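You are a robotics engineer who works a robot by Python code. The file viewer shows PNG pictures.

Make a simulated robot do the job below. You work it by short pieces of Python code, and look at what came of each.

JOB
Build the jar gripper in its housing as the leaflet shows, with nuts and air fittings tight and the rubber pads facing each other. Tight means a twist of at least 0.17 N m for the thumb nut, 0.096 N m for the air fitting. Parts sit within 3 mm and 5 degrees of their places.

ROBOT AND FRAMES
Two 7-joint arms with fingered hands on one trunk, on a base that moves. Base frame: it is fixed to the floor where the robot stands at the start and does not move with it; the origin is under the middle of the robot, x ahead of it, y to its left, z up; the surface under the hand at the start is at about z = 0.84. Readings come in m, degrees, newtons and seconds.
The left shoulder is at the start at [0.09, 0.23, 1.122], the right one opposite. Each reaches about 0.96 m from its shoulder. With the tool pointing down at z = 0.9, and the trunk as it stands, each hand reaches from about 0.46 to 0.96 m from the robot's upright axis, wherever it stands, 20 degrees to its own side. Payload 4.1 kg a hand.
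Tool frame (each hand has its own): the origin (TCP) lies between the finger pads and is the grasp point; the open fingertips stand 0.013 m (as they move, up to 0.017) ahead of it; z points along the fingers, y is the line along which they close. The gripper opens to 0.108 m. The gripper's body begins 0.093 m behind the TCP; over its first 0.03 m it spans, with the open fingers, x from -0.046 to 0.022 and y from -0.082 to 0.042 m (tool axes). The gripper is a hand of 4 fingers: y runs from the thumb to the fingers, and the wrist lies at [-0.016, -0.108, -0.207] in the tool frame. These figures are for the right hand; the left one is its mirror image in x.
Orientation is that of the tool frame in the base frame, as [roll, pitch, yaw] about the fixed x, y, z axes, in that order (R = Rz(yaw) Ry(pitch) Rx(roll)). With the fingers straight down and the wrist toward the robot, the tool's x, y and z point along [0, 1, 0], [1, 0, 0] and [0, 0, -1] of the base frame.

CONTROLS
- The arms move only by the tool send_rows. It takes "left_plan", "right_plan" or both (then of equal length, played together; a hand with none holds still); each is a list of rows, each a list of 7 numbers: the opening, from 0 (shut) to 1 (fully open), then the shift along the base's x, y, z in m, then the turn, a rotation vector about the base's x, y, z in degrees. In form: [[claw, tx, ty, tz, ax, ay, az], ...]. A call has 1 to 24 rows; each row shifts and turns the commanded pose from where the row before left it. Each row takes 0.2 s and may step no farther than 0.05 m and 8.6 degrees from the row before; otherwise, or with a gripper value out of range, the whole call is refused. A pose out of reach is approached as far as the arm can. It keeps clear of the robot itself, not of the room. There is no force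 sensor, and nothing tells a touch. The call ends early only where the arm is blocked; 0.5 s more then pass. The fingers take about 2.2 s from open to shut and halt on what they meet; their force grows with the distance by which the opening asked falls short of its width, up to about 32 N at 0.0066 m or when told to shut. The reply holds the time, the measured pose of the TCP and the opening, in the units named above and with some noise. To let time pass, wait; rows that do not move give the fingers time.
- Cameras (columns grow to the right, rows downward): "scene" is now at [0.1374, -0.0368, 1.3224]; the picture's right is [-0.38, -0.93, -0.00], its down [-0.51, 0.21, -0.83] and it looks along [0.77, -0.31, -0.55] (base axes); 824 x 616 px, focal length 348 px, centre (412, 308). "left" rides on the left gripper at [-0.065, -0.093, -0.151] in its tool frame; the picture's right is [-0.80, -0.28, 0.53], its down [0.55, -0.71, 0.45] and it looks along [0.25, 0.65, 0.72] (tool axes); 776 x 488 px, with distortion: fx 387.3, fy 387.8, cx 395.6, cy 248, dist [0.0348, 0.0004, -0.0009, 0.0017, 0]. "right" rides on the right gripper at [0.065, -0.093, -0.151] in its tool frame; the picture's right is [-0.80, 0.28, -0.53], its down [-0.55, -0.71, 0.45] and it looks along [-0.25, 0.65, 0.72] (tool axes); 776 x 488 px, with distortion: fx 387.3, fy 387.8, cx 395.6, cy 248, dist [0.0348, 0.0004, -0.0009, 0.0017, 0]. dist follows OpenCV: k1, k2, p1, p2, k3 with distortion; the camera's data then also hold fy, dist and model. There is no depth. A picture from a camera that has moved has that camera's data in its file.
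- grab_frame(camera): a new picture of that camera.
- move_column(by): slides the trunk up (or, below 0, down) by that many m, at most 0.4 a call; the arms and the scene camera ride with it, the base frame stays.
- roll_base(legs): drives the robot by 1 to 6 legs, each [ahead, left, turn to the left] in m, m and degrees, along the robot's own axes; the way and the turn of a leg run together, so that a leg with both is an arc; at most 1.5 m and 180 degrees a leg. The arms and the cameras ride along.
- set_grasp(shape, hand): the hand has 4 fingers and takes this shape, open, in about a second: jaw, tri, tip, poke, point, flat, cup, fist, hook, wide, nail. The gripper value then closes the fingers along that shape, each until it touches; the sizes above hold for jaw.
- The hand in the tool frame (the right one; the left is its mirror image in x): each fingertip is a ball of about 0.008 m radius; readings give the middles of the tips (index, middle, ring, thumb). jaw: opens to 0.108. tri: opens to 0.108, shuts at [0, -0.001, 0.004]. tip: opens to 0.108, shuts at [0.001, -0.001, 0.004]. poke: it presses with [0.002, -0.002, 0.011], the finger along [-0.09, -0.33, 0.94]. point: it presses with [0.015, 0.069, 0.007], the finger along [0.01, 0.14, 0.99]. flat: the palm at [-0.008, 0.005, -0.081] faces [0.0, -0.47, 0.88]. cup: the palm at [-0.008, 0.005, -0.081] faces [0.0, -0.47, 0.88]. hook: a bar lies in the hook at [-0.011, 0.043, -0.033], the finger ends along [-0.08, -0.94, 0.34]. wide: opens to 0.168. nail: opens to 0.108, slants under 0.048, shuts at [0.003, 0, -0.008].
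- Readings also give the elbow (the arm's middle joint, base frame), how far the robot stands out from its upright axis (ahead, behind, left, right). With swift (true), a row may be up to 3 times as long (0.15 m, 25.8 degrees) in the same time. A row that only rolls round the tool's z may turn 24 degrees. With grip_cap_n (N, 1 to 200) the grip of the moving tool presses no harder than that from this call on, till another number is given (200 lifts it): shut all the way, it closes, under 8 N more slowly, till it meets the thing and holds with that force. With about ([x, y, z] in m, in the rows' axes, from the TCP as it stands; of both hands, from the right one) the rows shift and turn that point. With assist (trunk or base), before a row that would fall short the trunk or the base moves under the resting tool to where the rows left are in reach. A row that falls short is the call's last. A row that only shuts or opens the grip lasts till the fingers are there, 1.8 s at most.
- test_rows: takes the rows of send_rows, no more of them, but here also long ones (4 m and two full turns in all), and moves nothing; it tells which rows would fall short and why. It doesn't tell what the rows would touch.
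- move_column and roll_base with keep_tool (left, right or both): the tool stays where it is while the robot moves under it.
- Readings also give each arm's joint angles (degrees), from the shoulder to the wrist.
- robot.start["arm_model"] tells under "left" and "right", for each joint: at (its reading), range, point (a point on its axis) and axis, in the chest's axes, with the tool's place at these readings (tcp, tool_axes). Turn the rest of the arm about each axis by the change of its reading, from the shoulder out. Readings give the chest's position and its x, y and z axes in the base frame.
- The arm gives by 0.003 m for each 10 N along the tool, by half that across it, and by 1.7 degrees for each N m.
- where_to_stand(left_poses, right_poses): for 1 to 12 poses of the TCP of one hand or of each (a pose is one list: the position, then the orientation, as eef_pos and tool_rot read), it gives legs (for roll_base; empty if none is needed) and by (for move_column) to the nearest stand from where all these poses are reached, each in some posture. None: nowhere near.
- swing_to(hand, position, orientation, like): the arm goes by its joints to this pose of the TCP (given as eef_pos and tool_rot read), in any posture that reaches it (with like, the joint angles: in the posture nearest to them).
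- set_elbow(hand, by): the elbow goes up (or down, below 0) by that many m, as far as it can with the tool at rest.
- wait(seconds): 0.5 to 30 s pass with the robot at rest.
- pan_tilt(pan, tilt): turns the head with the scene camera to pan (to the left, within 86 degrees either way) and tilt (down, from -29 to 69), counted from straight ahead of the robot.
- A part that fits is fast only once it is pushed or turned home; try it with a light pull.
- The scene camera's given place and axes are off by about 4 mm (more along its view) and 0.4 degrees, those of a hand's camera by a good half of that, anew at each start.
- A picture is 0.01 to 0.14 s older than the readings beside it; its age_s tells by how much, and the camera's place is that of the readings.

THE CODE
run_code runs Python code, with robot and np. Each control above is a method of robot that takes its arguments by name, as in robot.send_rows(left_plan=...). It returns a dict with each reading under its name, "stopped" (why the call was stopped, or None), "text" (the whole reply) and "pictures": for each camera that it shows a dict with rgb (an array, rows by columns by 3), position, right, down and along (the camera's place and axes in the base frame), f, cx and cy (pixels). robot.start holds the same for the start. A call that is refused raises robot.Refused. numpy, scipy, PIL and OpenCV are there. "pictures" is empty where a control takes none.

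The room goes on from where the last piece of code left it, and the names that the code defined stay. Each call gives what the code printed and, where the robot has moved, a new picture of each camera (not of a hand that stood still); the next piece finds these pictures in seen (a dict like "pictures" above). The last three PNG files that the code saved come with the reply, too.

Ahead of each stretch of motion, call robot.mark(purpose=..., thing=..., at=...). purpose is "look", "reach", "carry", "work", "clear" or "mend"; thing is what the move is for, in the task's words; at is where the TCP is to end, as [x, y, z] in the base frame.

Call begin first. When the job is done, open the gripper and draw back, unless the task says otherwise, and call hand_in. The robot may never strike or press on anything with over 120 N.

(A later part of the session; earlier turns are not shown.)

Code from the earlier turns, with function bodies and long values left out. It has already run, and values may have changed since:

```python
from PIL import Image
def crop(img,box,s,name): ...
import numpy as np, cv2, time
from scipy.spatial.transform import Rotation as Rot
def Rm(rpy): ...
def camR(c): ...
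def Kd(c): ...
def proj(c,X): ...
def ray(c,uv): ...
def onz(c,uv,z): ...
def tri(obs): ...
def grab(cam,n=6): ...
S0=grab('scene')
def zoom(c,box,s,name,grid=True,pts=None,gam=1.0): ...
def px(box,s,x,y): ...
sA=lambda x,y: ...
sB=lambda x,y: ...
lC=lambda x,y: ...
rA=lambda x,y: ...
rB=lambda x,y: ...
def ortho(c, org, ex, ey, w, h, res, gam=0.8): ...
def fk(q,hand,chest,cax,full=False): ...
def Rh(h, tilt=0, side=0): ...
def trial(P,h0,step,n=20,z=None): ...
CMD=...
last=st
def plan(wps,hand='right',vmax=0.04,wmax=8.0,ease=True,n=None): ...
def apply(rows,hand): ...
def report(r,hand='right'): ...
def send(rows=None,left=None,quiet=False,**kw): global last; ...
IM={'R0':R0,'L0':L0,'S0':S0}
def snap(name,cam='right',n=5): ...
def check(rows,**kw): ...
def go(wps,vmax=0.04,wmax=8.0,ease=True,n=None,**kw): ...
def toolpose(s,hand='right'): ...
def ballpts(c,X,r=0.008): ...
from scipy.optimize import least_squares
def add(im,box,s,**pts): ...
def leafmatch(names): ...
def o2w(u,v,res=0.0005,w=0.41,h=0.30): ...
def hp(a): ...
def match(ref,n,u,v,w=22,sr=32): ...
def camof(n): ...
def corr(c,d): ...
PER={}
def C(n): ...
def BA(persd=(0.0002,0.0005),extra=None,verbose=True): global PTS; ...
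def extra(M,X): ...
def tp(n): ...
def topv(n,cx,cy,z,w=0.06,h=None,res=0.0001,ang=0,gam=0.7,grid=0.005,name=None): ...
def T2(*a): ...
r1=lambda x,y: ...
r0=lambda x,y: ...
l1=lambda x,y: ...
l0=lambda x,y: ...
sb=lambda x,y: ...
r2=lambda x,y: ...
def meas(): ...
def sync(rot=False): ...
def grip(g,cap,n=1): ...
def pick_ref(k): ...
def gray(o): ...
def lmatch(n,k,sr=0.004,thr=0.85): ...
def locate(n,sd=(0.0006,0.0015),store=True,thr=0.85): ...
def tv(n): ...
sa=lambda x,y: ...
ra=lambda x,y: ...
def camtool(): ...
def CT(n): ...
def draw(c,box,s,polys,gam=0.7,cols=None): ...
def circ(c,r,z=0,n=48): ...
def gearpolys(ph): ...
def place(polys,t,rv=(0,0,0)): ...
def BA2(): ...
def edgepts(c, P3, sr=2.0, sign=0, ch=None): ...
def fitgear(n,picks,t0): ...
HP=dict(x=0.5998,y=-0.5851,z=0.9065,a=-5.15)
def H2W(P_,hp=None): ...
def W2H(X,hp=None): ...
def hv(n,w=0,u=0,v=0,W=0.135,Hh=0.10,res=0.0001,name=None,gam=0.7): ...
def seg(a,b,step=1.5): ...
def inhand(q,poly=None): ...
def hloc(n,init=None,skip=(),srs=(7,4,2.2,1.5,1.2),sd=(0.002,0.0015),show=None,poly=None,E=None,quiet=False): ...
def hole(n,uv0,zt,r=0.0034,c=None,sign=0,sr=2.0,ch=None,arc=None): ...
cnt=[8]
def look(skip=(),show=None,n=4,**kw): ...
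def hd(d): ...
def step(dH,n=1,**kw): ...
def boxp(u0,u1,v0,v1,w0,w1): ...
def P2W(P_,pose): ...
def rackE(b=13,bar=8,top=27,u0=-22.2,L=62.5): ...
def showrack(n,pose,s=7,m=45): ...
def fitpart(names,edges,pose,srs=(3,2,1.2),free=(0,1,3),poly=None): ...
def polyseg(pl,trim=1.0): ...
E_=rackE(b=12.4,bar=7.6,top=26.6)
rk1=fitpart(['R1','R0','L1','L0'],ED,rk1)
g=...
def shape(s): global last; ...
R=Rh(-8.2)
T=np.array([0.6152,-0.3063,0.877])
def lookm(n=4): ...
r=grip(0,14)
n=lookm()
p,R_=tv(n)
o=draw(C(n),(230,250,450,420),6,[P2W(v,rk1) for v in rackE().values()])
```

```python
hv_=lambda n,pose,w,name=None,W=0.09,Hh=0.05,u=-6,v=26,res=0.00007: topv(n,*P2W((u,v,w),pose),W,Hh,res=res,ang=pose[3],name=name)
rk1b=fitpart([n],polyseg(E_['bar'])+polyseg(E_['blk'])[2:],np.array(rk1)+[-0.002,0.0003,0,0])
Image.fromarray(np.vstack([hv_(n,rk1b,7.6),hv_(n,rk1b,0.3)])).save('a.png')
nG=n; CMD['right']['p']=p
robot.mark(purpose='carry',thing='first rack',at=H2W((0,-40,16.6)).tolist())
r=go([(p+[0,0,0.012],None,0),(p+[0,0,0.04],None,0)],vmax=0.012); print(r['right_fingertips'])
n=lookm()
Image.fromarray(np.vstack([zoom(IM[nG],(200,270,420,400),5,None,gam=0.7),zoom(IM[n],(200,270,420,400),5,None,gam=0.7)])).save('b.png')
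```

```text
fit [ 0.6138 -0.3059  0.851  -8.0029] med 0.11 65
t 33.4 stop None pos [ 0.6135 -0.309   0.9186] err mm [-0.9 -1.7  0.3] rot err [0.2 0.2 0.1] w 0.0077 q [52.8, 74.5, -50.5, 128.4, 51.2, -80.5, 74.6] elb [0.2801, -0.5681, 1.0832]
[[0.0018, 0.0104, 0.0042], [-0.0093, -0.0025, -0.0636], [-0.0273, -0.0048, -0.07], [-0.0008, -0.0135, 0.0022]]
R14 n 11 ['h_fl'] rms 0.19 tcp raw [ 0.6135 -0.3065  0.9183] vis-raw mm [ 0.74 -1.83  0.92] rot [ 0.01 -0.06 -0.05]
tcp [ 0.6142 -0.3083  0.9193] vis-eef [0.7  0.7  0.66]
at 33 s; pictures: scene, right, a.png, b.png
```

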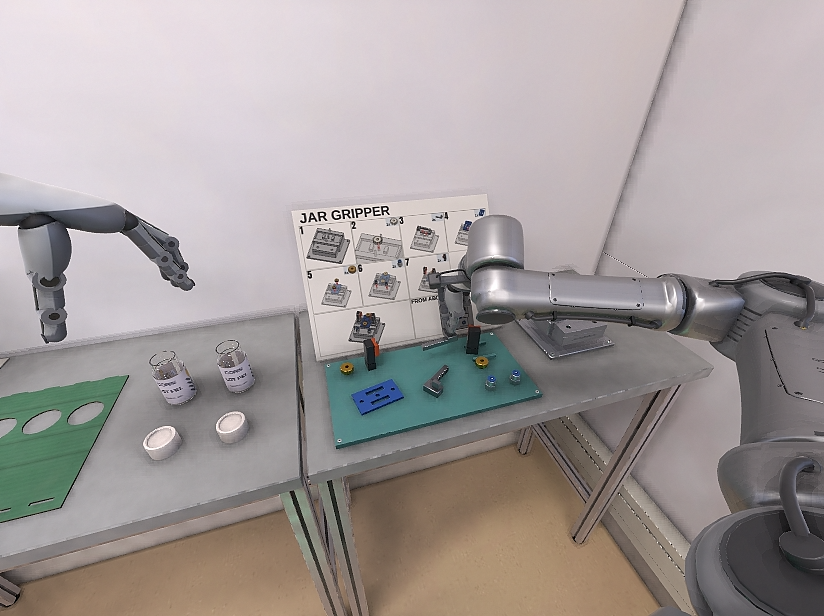

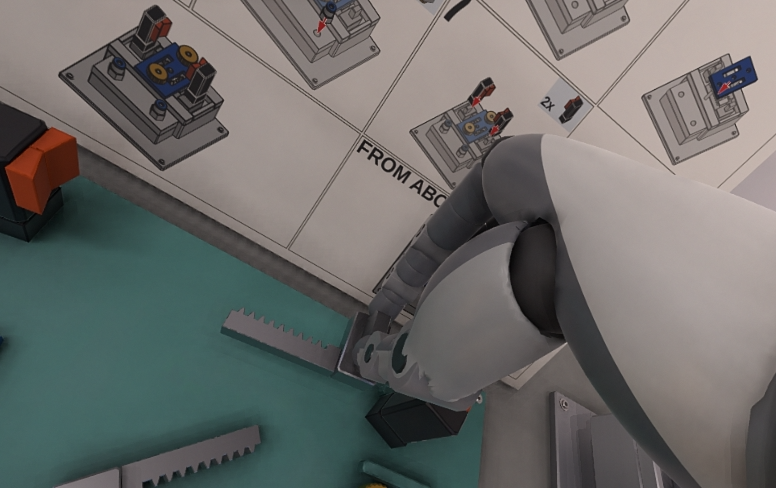

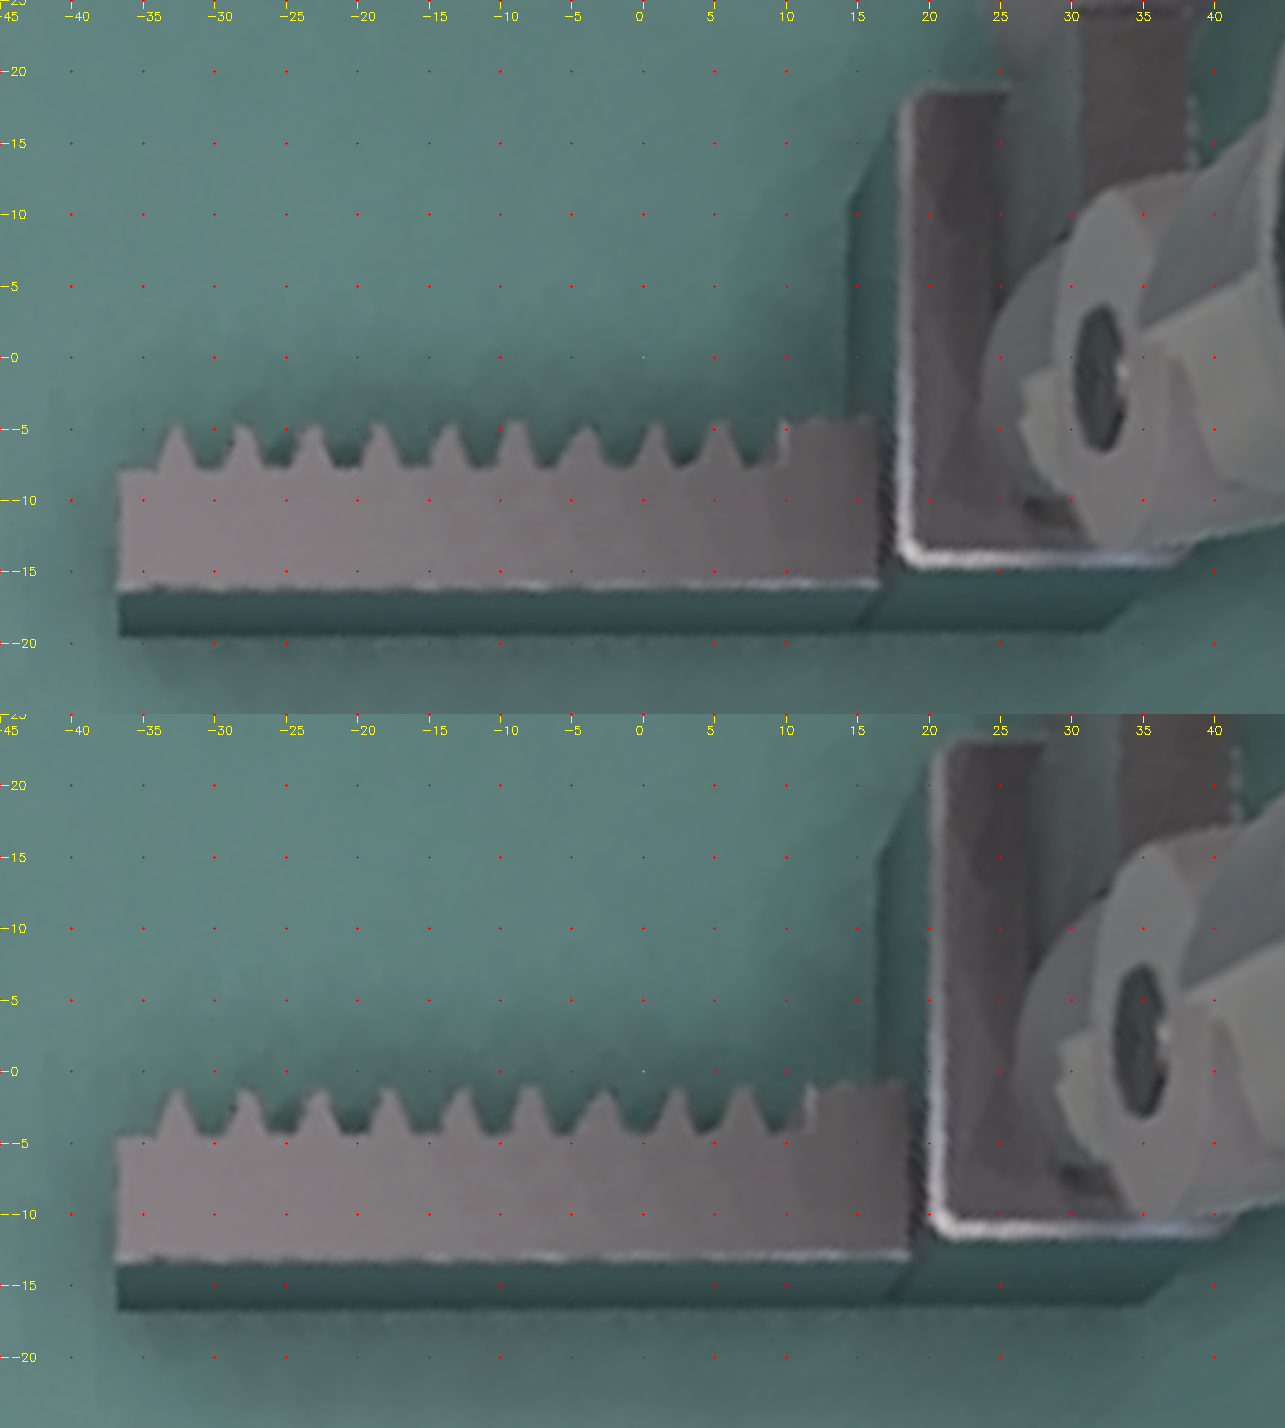

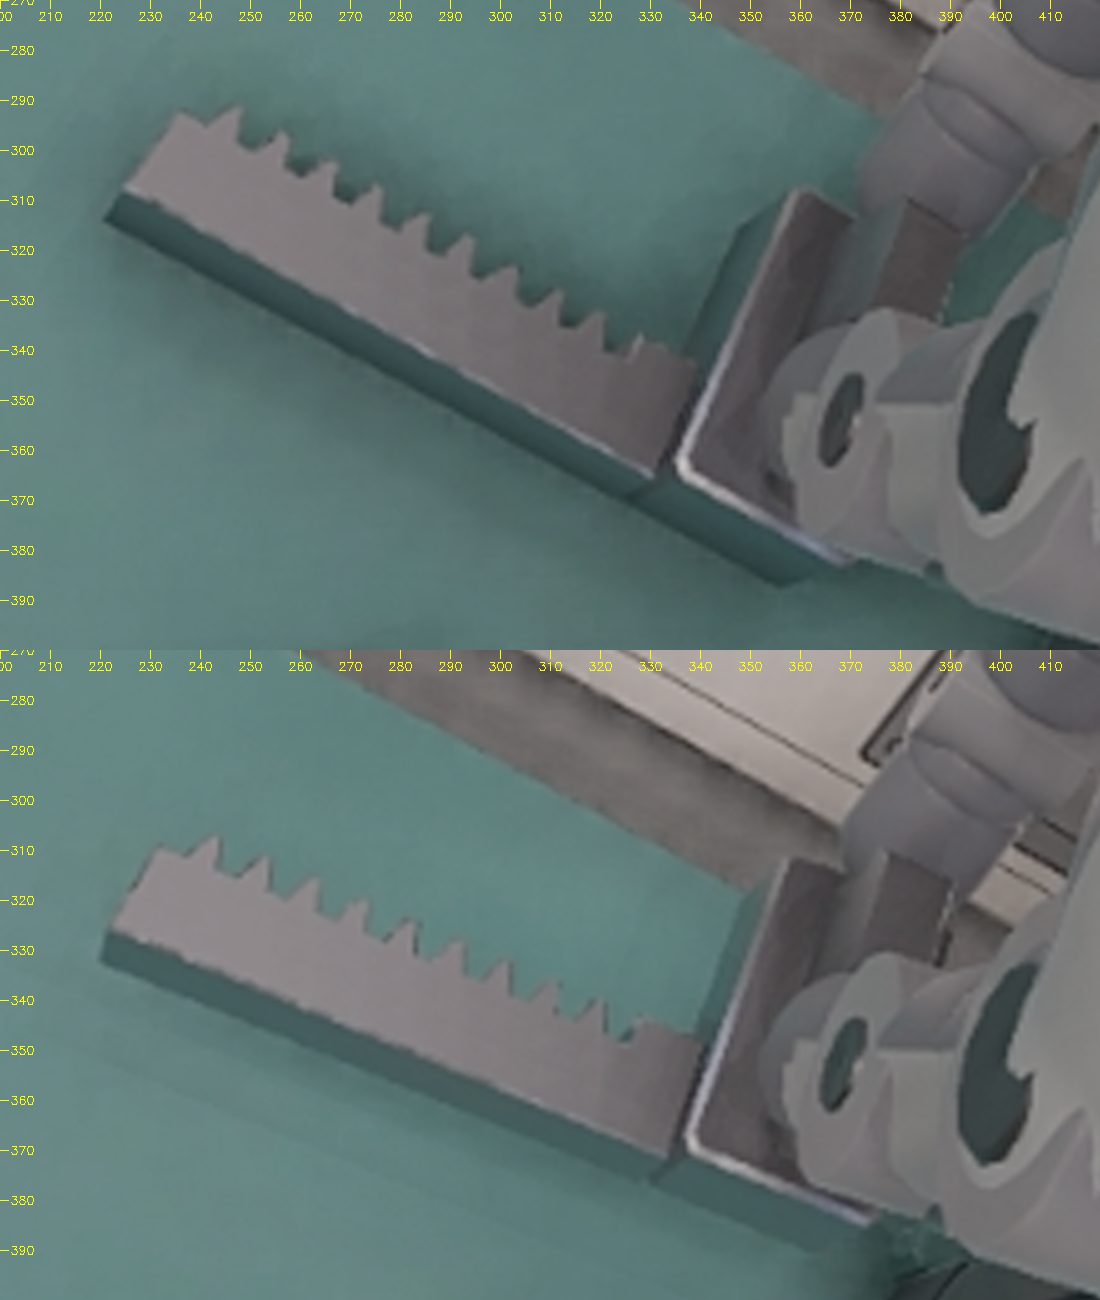

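```python
RD=dict(u0=-22.0,root=-13.7,tip=-10.5,L=62.3,t0=39.7,bar=8.0,b=12.6,uf=9.8,top=26.7)
def rackedges(D,which='near'):
    u0=D['u0'];bar=D['bar'];b=D['b']; E={}
    E['backtop']=seg((u0,12,bar-0.3),(u0,61,bar-0.3),1.5) if False else np.c_[np.full(33,u0),np.linspace(12,61,33),np.full(33,bar-0.3)]
    E['backbot']=np.c_[np.full(40,u0),np.linspace(-7,61,40),np.full(40,0.2)]
    E['end']=np.c_[np.linspace(u0+1,D['root']-1,8),np.full(8,D['L']),np.full(8,bar)]
    for k in range(-4,5):
        v=D['t0']+4.712*k; s=np.linspace(0.2,0.8,3)
        for sg in(-1,1): E['tooth%d_%d'%(k,sg)]=np.c_[D['root']+s*(D['tip']-D['root']),v+sg*(1.5-s*1.15),np.full(3,bar)]
        if k<4: E['gap%d'%k]=np.c_[np.full(2,D['root']),v+2.356+np.array([-0.2,0.2]),np.full(2,bar)]
    E['blkL']=np.c_[np.linspace(u0+2,D['uf']-2,20),np.full(20,10.),np.full(20,b-0.4)]
    E['blkB']=np.c_[np.full(10,u0),np.linspace(-3,8,10),np.full(10,b-0.4)]
    E['blkF']=np.c_[np.full(5,D['uf']),np.linspace(4,8,5),np.full(5,b-0.2)]
    E['blkLb']=np.c_[np.linspace(-6,7,10),np.full(10,10.),np.full(10,0.3)]
    E['tenR']=np.c_[np.linspace(-2,5,6),np.full(6,-4.),np.full(6,D['top'])]
    return E
def X4(P_,t,Rr): return np.array(P_)*1e-3@Rr.T+t
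def fit6(c,E,t,Rr,srs=(4,2.5,1.5,1.0),prior=(0.002,0.15),skip=(),gmin=2,signs=None,tprior=None,piv=(0,0,22)):
    t=np.array(t,float); pv=np.array(piv)*1e-3; t0=t+Rr@pv; R0_=Rr.copy(); x=np.zeros(6)
    def pose(x): Rn=Rot.from_rotvec(x[3:]).as_matrix()@R0_; return t0+x[:3]-Rn@pv,Rn
    for sr in srs:
        tt,Rn=pose(x); X=[];Q=[];N=[];W_=[]
        for k,P_ in E.items():
            if any(k.startswith(s) for s in skip): continue
            W=X4(P_,tt,Rn); q0=proj(c,W); q,nr,g=edgepts(c,W,sr); ok=(q0[:,0]>4)&(q0[:,0]<771)&(q0[:,1]>4)&(q0[:,1]<483)&(g>gmin)&(np.linalg.norm(q-q0,axis=1)<sr-.05)
            X.append(P_[ok]);Q.append(q[ok]);N.append(nr[ok]);W_.append(np.minimum(g[ok]/6,1))
        X,Q,N,W_=map(np.concatenate,(X,Q,N,W_))
        pr=np.r_[np.broadcast_to(prior[0],3),np.broadcast_to(prior[1],3)]
        for it in range(5):
            e=((proj(c,X4(X,*pose(x)))-Q)*N).sum(1); w=W_/np.sqrt(1+(e/max(0.35,sr/3))**2)/0.5
            s=least_squares(lambda x:np.r_[((proj(c,X4(X,*pose(x)))-Q)*N).sum(1)*w,x/pr],x,x_scale=1e-3); x=s.x
    sd=np.sqrt(np.diag(np.linalg.inv(s.jac.T@s.jac)))
    print('fit6 n',len(X),'med',np.median(np.abs(e)).round(2),'dx',(x[:3]*1e3).round(2),'dr',np.degrees(x[3:]).round(2),'sd',(sd[:3]*1e3).round(2),np.degrees(sd[3:]).round(2)); return pose(x)
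def Rz(a): return Rot.from_euler('z',a,degrees=True).as_matrix()
pG,RG=tv(nG); tR=RG.T@(np.array(rk1b[:3])-pG); RR0=RG.T@Rz(rk1b[3])
E=rackedges(RD)
tA,RA=fit6(CT(nG),E,tR,RR0,prior=(0.002,0.002),srs=(1.5,1.2,1.0))
tA2,RA2=fit6(CT(nG),E,tA,RA,srs=(1.2,1.0))
# seed for the lifted pose from picked corners
pk=[((RD['u0'],RD['L'],7.7),(222.2,325.4)),((RD['root'],RD['L'],8),(232,309.3)),((RD['u0'],RD['L'],0),(219.6,332)),((RD['u0'],10,7.7),(334.5,372)),((RD['u0']+.5,9.5,12.3),(338.2,368.8)),((9.3,9.5,12.3),(358,311.8)),((7,4,26.7),(377.4,310.3)),((RD['tip'],39.7+4*4.712,8),(243.2,307.3)),((RD['tip'],39.7-4*4.712,8),(320,340.3))]
def seed(c,pk,t,Rr,piv=(0,0,22),sdt=0.002):
    pv=np.array(piv)*1e-3;t0=t+Rr@pv; X=np.array([a for a,b in pk],float);U=np.array([b for a,b in pk])
    def pose(x): Rn=Rot.from_rotvec(x[3:]).as_matrix()@Rr; return t0+x[:3]-Rn@pv,Rn
    s=least_squares(lambda x:np.r_[(proj(c,X4(X,*pose(x)))-U).ravel()/0.6,x[:3]/sdt],np.zeros(6),x_scale=1e-3); print('seed',(s.x[:3]*1e3).round(2),np.degrees(s.x[3:]).round(1),s.cost); return pose(s.x)
tB,RB=seed(CT(n),pk,tA,RA); tB,RB=fit6(CT(n),E,tB,RB,srs=(1.5,1.2,1.0))
print('change',np.degrees(Rot.from_matrix(RB@RA.T).as_rotvec()),'pinch pt',X4((0,0,22),tA,RA),X4((0,0,22),tB,RB))
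Image.fromarray(np.vstack([draw(CT(k),(200,280,420,400),6,[X4(P_,t_,R__) for P_ in E.values()]) for k,t_,R__ in((nG,tA,RA),(n,tB,RB))])).save('a.png')
```

```text
fit6 n 182 med 0.2 dx [ 0.17 -1.21 -1.86] dr [0.04 0.05 0.08] sd [0.05 0.1  0.23] [0.11 0.1  0.07]
fit6 n 188 med 0.17 dx [ 0.14  0.4  -0.08] dr [ 2.08 -0.33 -0.12] sd [0.07 0.13 0.23] [0.4  0.36 0.16]
seed [-0.16 -0.66  0.66] [ 1.1 -4.6 -4. ] 10.600552158504367
fit6 n 177 med 0.19 dx [ 0.78  0.55 -0.35] dr [ 1.6  -2.98  0.73] sd [0.1  0.14 0.25] [0.42 0.34 0.15]
change [ 2.8279 -7.5511 -3.355 ] pinch pt [ 0.0015 -0.002   0.0034] [ 0.0021 -0.0021  0.0037]
at 33 s; pictures: a.png
```

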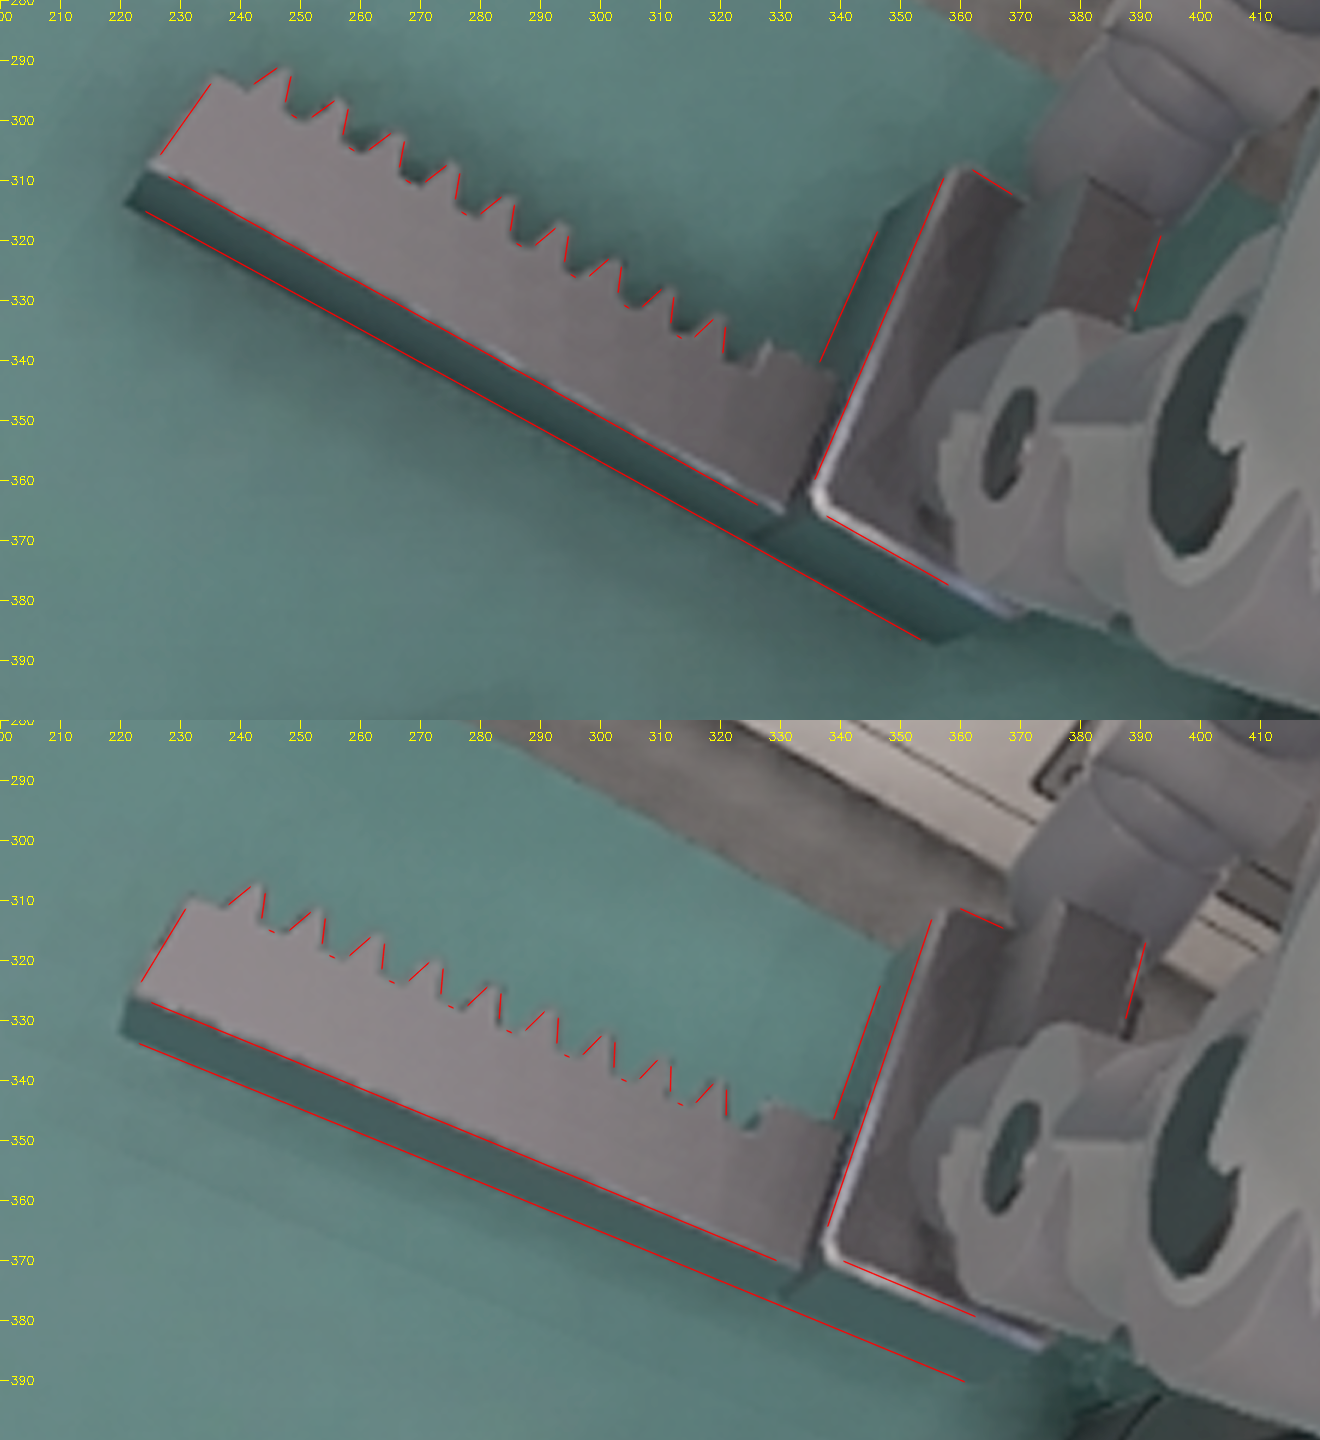

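```python
CMD['right']['p']=tv(n)[0]
biasR=RA2@RA.T
RBc=biasR.T@RB
def handfor(tp_,Rp,PH,ang=0):
    Rw=Rz(HP['a']+ang); Rh_=Rw@Rp.T; return H2W(PH)-Rh_@tp_,Rh_
tBc=X4((0,0,22),tB,RB)-RBc@np.array([0,0,0.022])
T,R=handfor(tBc,RBc,(0.3,-40,24)); print(T,Rot.from_matrix(R).as_euler('xyz',degrees=True))
p=CMD['right']['p']
r=go([(p+[0,0,0.035],None,0),((0.608,-0.36,0.985),R,0),((0.600,-0.55,0.985),R,0),(T+[0,0,0.012],R,0),(T,R,0)],vmax=0.03); print(r['right_fingertips'])
n=look(show='b.png')
tC,RC=fit6(CT(n),E,tB,RB)
Image.fromarray(draw(CT(n),(200,280,420,400),6,[X4(P_,tC,RC) for P_ in E.values()])).save('a.png')
```

```text
[ 0.5982 -0.6278  0.9559] [179.7188  -7.4207  81.7881]
t 37.5 stop None pos [ 0.5996 -0.6265  0.9534] err mm [ 1.4  1.3 -2.5] rot err [-0. -0.  0.] w 0.0079 q [39.2, 101.1, -43.1, 96.1, 95.5, -46.2, 22.4] elb [0.1387, -0.6072, 1.181]
[[0.0042, 0.0109, 0.0053], [-0.0093, -0.0025, -0.0636], [-0.0273, -0.0048, -0.07], [0.0009, -0.013, 0.0025]]
R15 pts 370 med 0.18 tcp(H) [  2.79 -42.31  47.79] vis-raw [-0.78 -0.21 -0.11] vis-eef [-0.82 -0.99  0.89] rot [-0.01  0.    0.03]
fit6 n 96 med 0.28 dx [ 0.75  0.31 -1.2 ] dr [ 3.34  0.97 -2.56] sd [0.11 0.14 0.3 ] [0.47 0.47 0.24]
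at 37 s; pictures: scene, right, b.png, a.png
```

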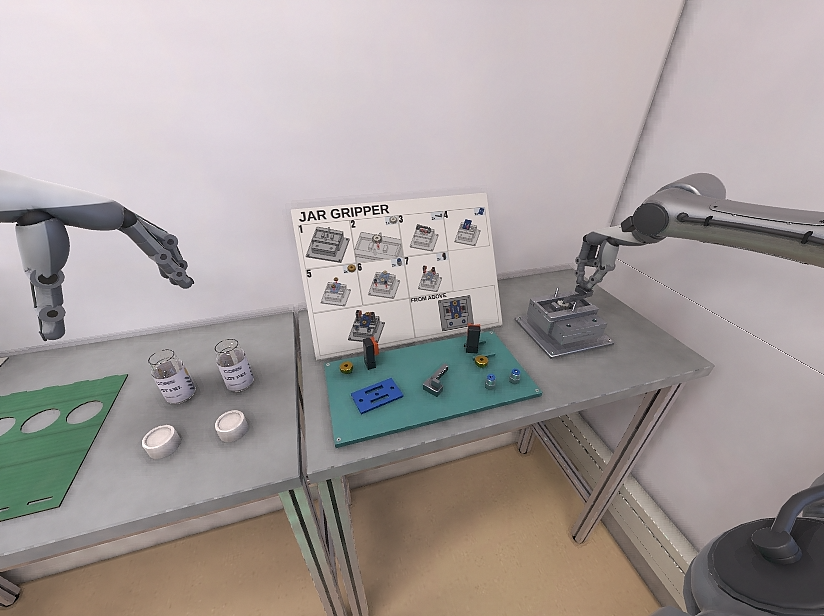

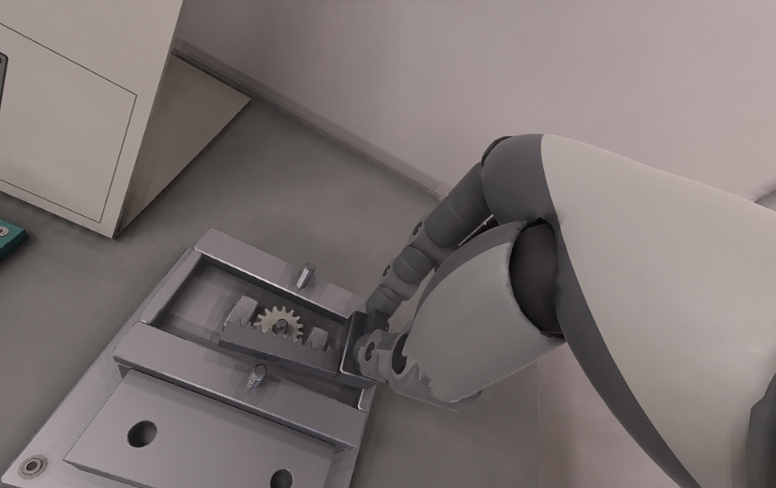

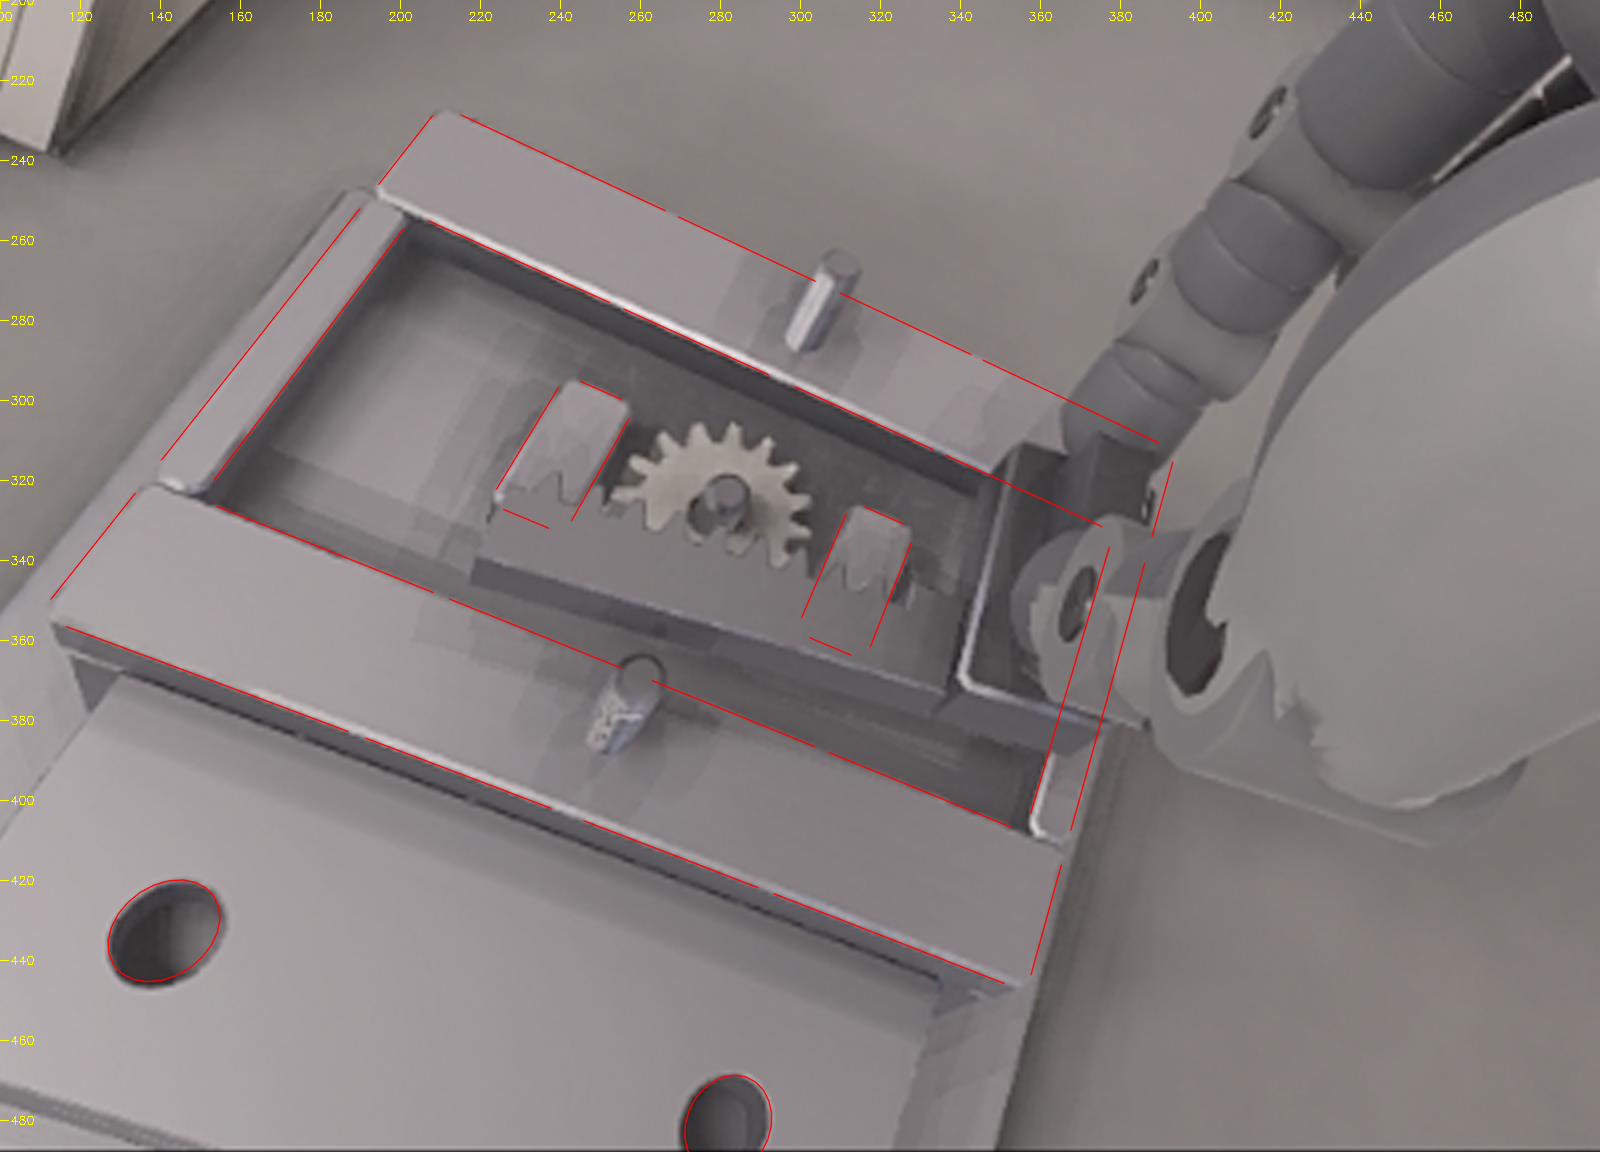

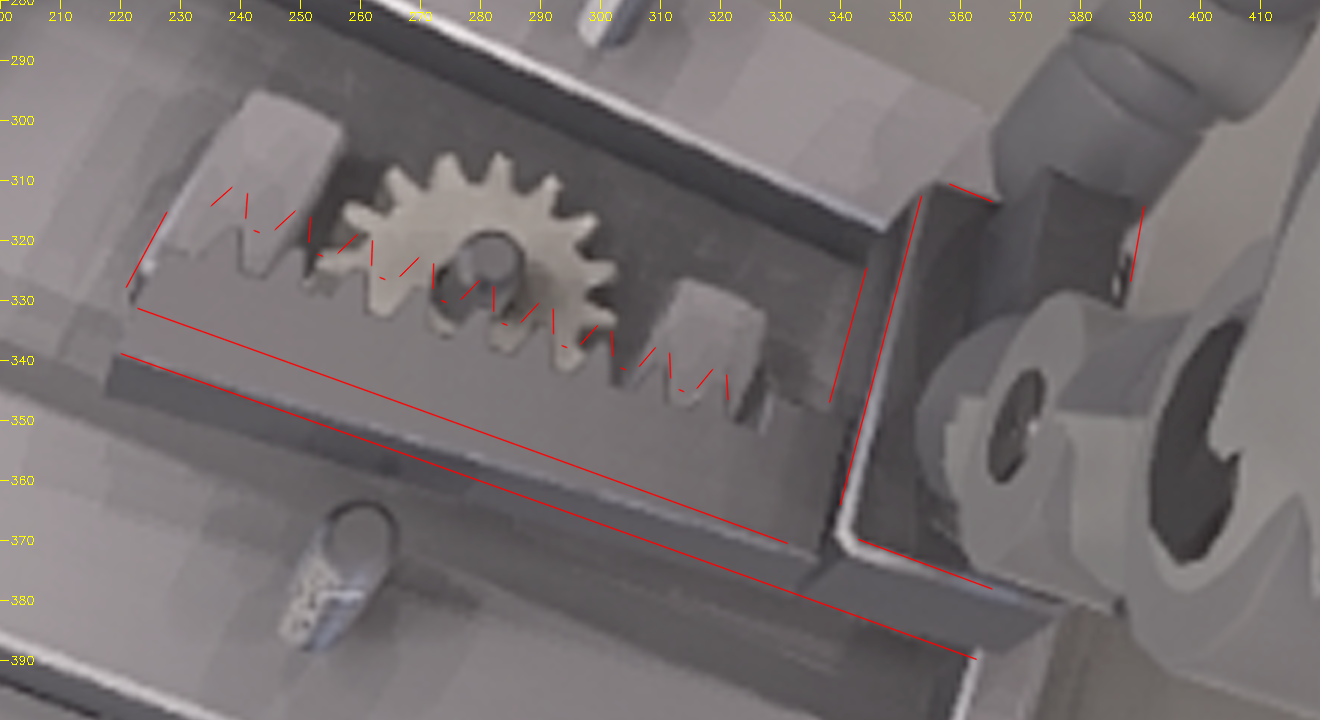

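```python
pk=[((RD['u0'],RD['L'],7.7),(219,338.8)),((RD['root'],RD['L'],8),(226.2,322)),((RD['u0'],RD['L'],0),(217.3,345.8)),((RD['u0'],10,7.7),(336.3,373.4)),((RD['u0']+.5,9.5,12.3),(341.2,370)),((9.3,9.5,12.3),(355.8,311.5)),((7,4,26.7),(374.8,308.3)),((RD['tip'],39.7+4*4.712,8),(238.5,318.3)),((RD['tip'],39.7-4*4.712,8),(319.5,342.3)),((RD['tip'],39.7+1*4.712,8),(269.6,327.3))]
tC,RC=seed(CT(n),pk,tB,RB); tC,RC=fit6(CT(n),E,tC,RC,srs=(1.5,1.2,1.0),gmin=1.5)
print('change',np.degrees(Rot.from_matrix(RC@RB.T).as_rotvec()),X4((0,0,22),tC,RC))
Image.fromarray(draw(CT(n),(200,280,420,400),6,[X4(P_,tC,RC) for P_ in E.values()])).save('a.png')
hloc(n,init=W2H(tv(n)[0])-W2H(tp(n)[0]),skip=('ewo','stopuN','port','inmNR'),srs=(2,1.5,1.2),show='b.png')
def partH(n,t_,R__,pts):
    p,R=tv(n); return W2H(p+X4(pts,t_,R__)@R.T)
print(partH(n,tC,RC,[(0,0,22),(-22,-10,0),(-22,62,0),(9.8,-10,0),(-10.5,39.7,0)]))
```

```text
seed [ 0.68 -0.49 -0.78] [-1.7  1.1 -6.1] 20.301832275383834
fit6 n 155 med 0.14 dx [ 0.47  0.54 -0.31] dr [ 2.94 -1.48  0.6 ] sd [0.11 0.13 0.26] [0.39 0.49 0.19]
change [ 1.2618 -0.2704 -5.5458] [ 0.0032 -0.002   0.0026]
R15 pts 309 med 0.12 tcp(H) [  2.79 -42.31  47.78] vis-raw [-0.78 -0.21 -0.12] vis-eef [-0.82 -0.98  0.88] rot [-0.01  0.    0.03]
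[[  0.9759 -38.636   45.5761]
 [-20.8387 -51.1299  24.6948]
 [-28.3332  20.477   24.1603]
 [ 10.7557 -47.8342  23.2201]
 [-14.5863  -0.5094  23.7926]]
at 37 s; pictures: a.png, b.png
```

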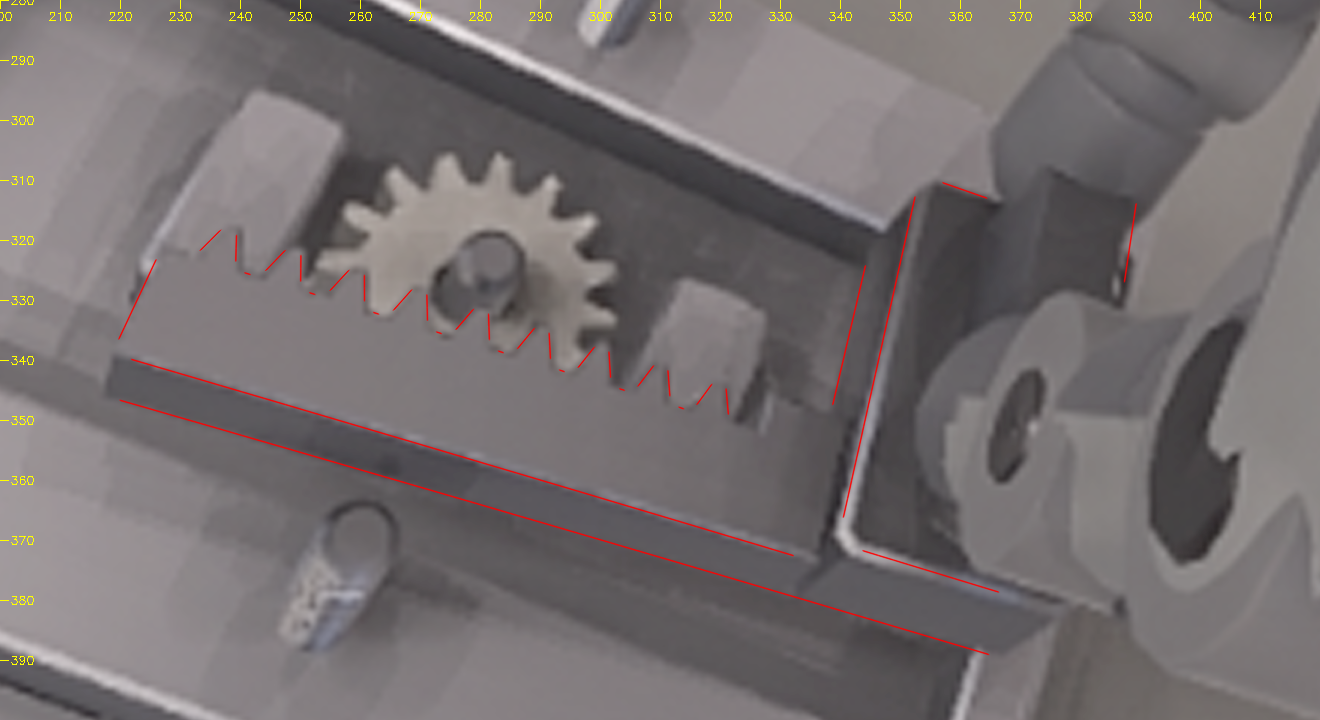

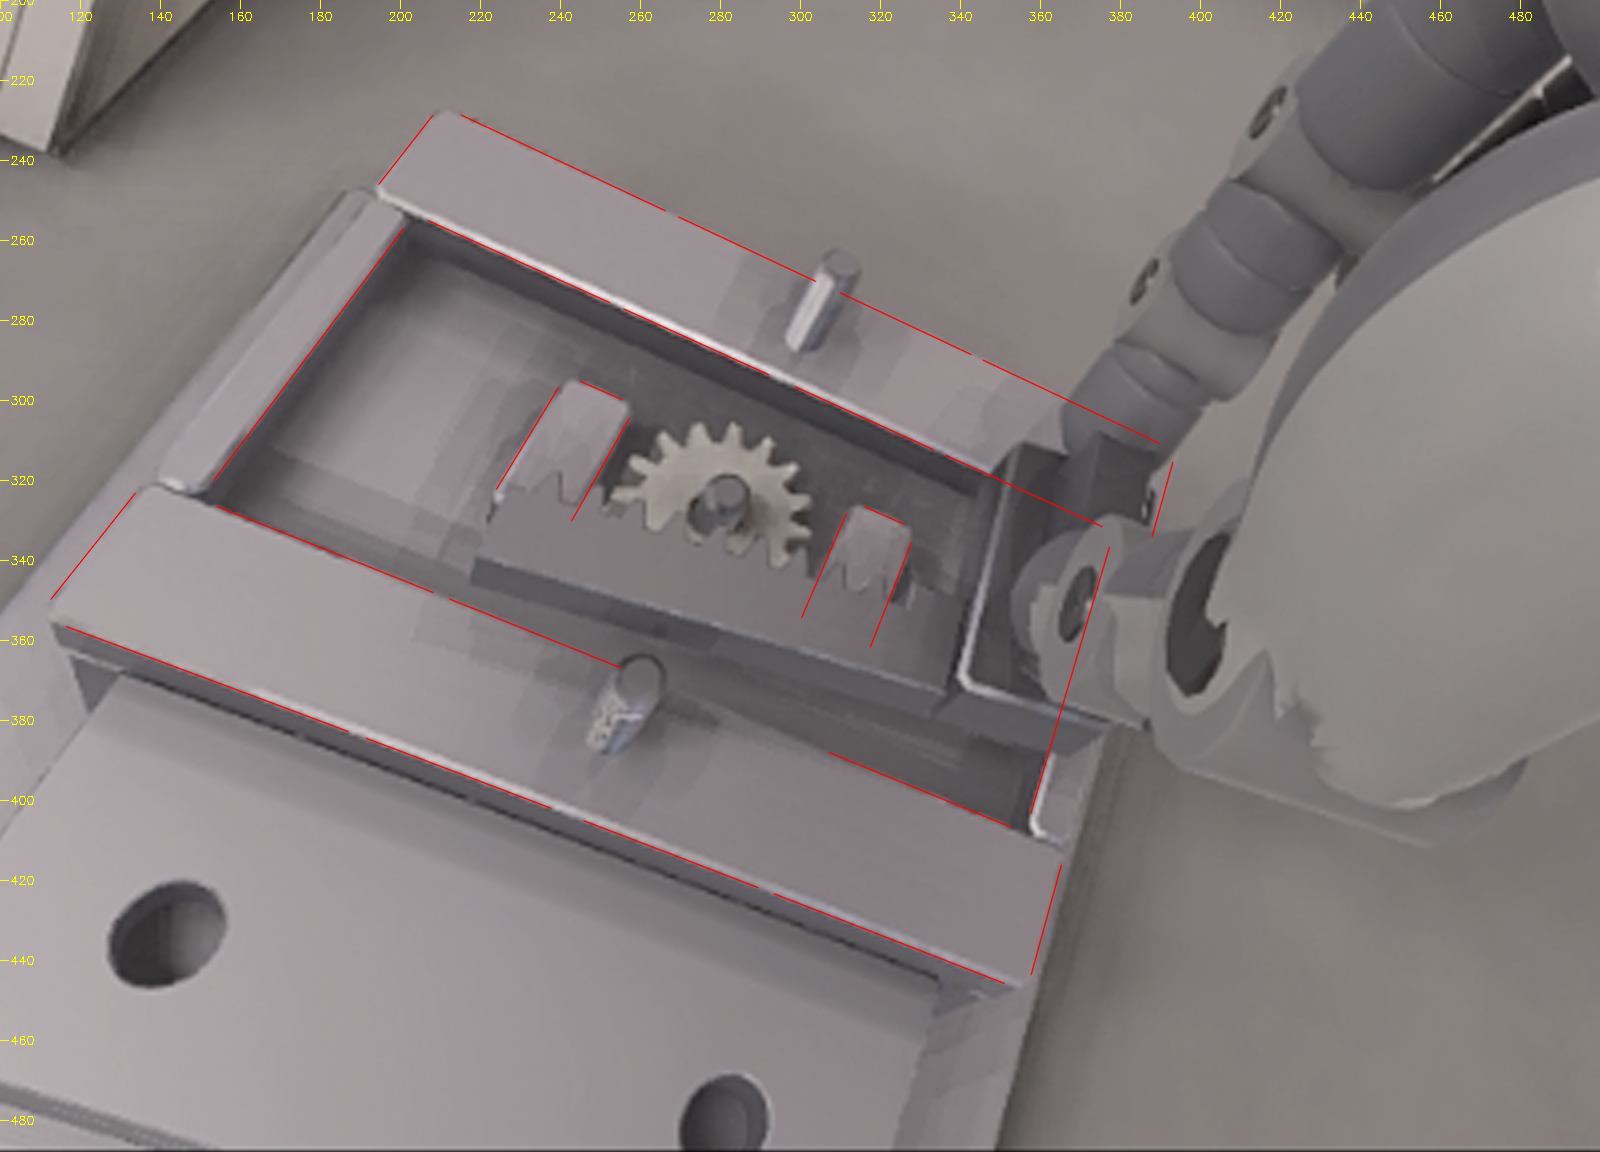

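```python
def unbias(t_,R__):
    Rc=biasR.T@R__; return X4((-10,20,8),t_,R__)-Rc@np.array([-0.010,0.020,0.008]),Rc
p,Rv=tv(n); CMD['right']['p']=p; CMD['right']['R']=Rv
T,R=handfor(*unbias(tC,RC),(0.0,-39.7,3.5)); print(W2H(T),Rot.from_matrix(R).as_euler('xyz',degrees=True))
r=go([(T+[0,0,0.014],R,0),(T,R,0)],vmax=0.01,wmax=4,grip_cap_n=9); print(r['right_fingertips'])
SK=('ewo','stopuN','port','inmNR','inNR','stopiR','stopoR')
n=look(skip=SK)
tD,RDd=fit6(CT(n),E,tC,RC,srs=(3,2,1.5,1.2,1.0),gmin=1.5)
Image.fromarray(draw(CT(n),(200,280,420,400),6,[X4(P_,tD,RDd) for P_ in E.values()])).save('a.png')
CORN=[(0,0,22),(-22,-10,0),(-22,62,0),(9.8,-10,0),(-10.5,39.7,0)]
print(partH(n,*unbias(tD,RDd),CORN))
```

```text
[  2.0654 -43.4651  27.3235] [179.2347  -7.9407  76.2029]
t 39.1 stop None pos [ 0.5976 -0.6266  0.9338] err mm [-0.4  2.  -0. ] rot err [-0.   0.2 -0.1] w 0.0092 q [36.5, 101.7, -44.9, 99.3, 88.0, -42.1, 34.0] elb [0.1379, -0.6088, 1.1805]
[[0.0012, 0.0123, 0.0049], [-0.0093, -0.0025, -0.0636], [-0.0273, -0.0048, -0.07], [0.0009, -0.013, 0.0025]]
R16 pts 268 med 0.1 tcp(H) [  0.66 -42.38  27.3 ] vis-raw [-0.95  0.46  0.61] vis-eef [-0.95 -0.77  0.  ] rot [-0.01 -0.01  0.01]
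fit6 n 74 med 0.17 dx [ 0.49 -1.74 -3.  ] dr [ 1.33 -0.63  0.8 ] sd [0.44 0.47 1.1 ] [0.73 1.89 0.66]
[[ -3.1432 -38.2711  28.5058]
 [-25.8875 -48.1077   7.1999]
 [-24.9395  23.8846   6.7436]
 [  5.897  -48.532    6.3016]
 [-13.7387   1.4336   6.56  ]]
at 39 s; pictures: scene, right, a.png
```

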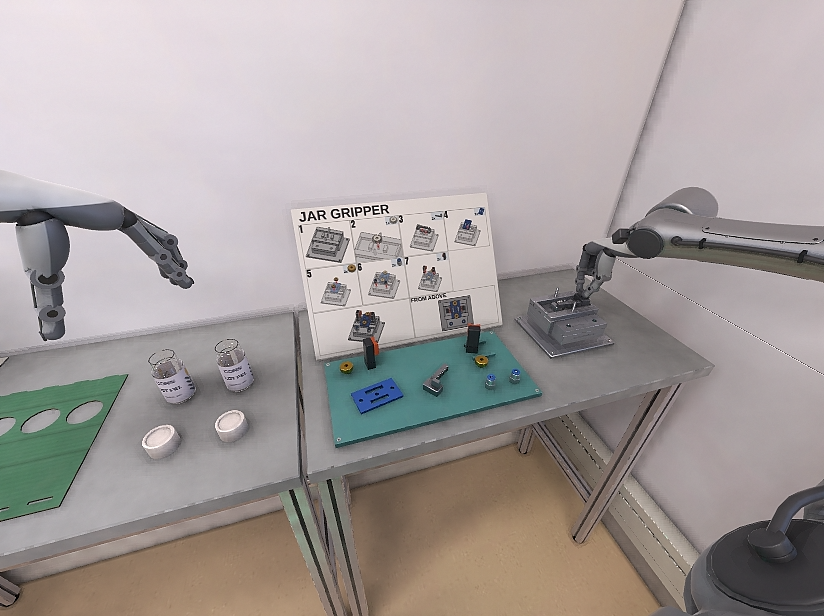

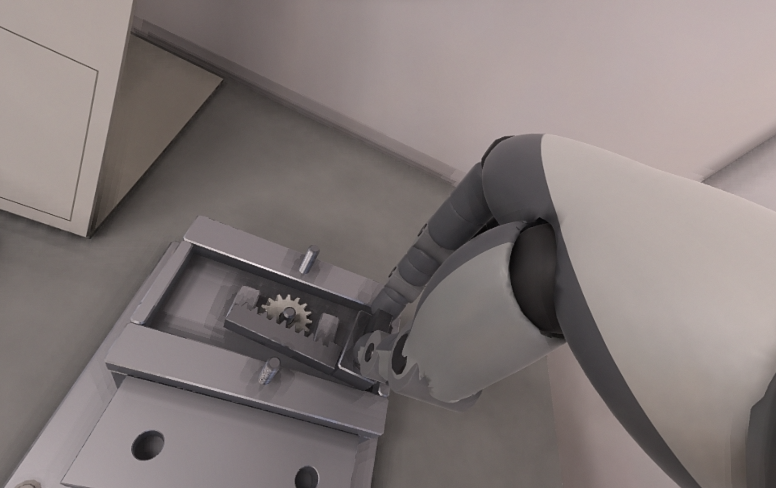

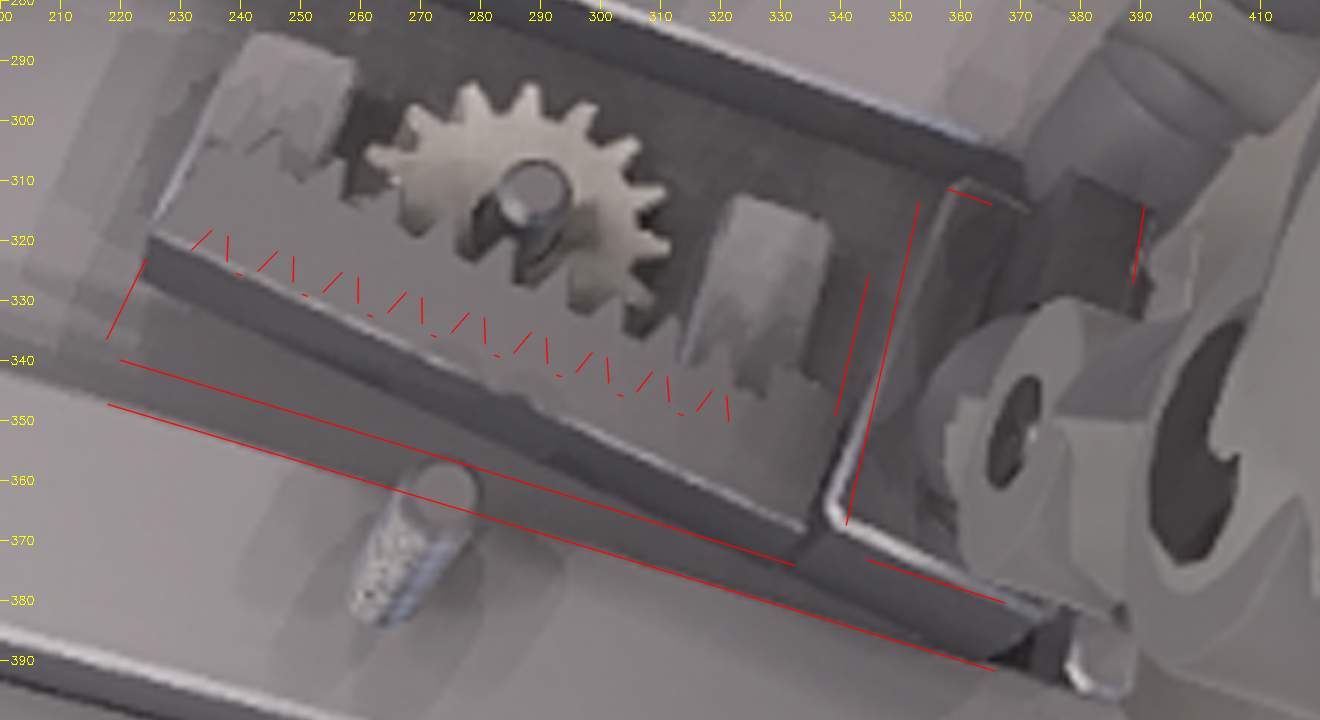

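```python
pk=[((RD['u0'],RD['L'],7.7),(225.2,318.3)),((RD['root'],RD['L'],8),(234,302.7)),((RD['u0'],RD['L'],0),(223,326)),((RD['u0'],10,7.7),(334,368.3)),((RD['u0']+.5,9.5,12.3),(339,365.7)),((9.3,9.5,12.3),(359.8,310.3)),((7,4,26.7),(378.5,309)),((RD['tip'],39.7+4*4.712,8),(246.2,301.3)),((RD['tip'],39.7+1*4.712,8),(276,315))]
tD,RDd=seed(CT(n),pk,tC,RC); tD,RDd=fit6(CT(n),E,tD,RDd,srs=(1.5,1.2,1.0),gmin=1.5)
Image.fromarray(draw(CT(n),(200,280,420,400),6,[X4(P_,tD,RDd) for P_ in E.values()])).save('a.png')
print(partH(n,*unbias(tD,RDd),CORN))
```

```text
seed [-2.08  0.42  1.29] [-2.3  2.9  7. ] 17.246733549563896
fit6 n 171 med 0.14 dx [ 0.79  0.3  -0.89] dr [ 3.56 -4.09  1.66] sd [0.15 0.17 0.38] [0.41 0.58 0.26]
[[ -0.8747 -39.9192  24.8309]
 [-25.0539 -46.6704   3.9075]
 [-14.2515  24.5071   2.8693]
 [  6.3562 -51.4566   2.5903]
 [ -6.2382   0.731    2.7145]]
at 39 s; pictures: a.png
```

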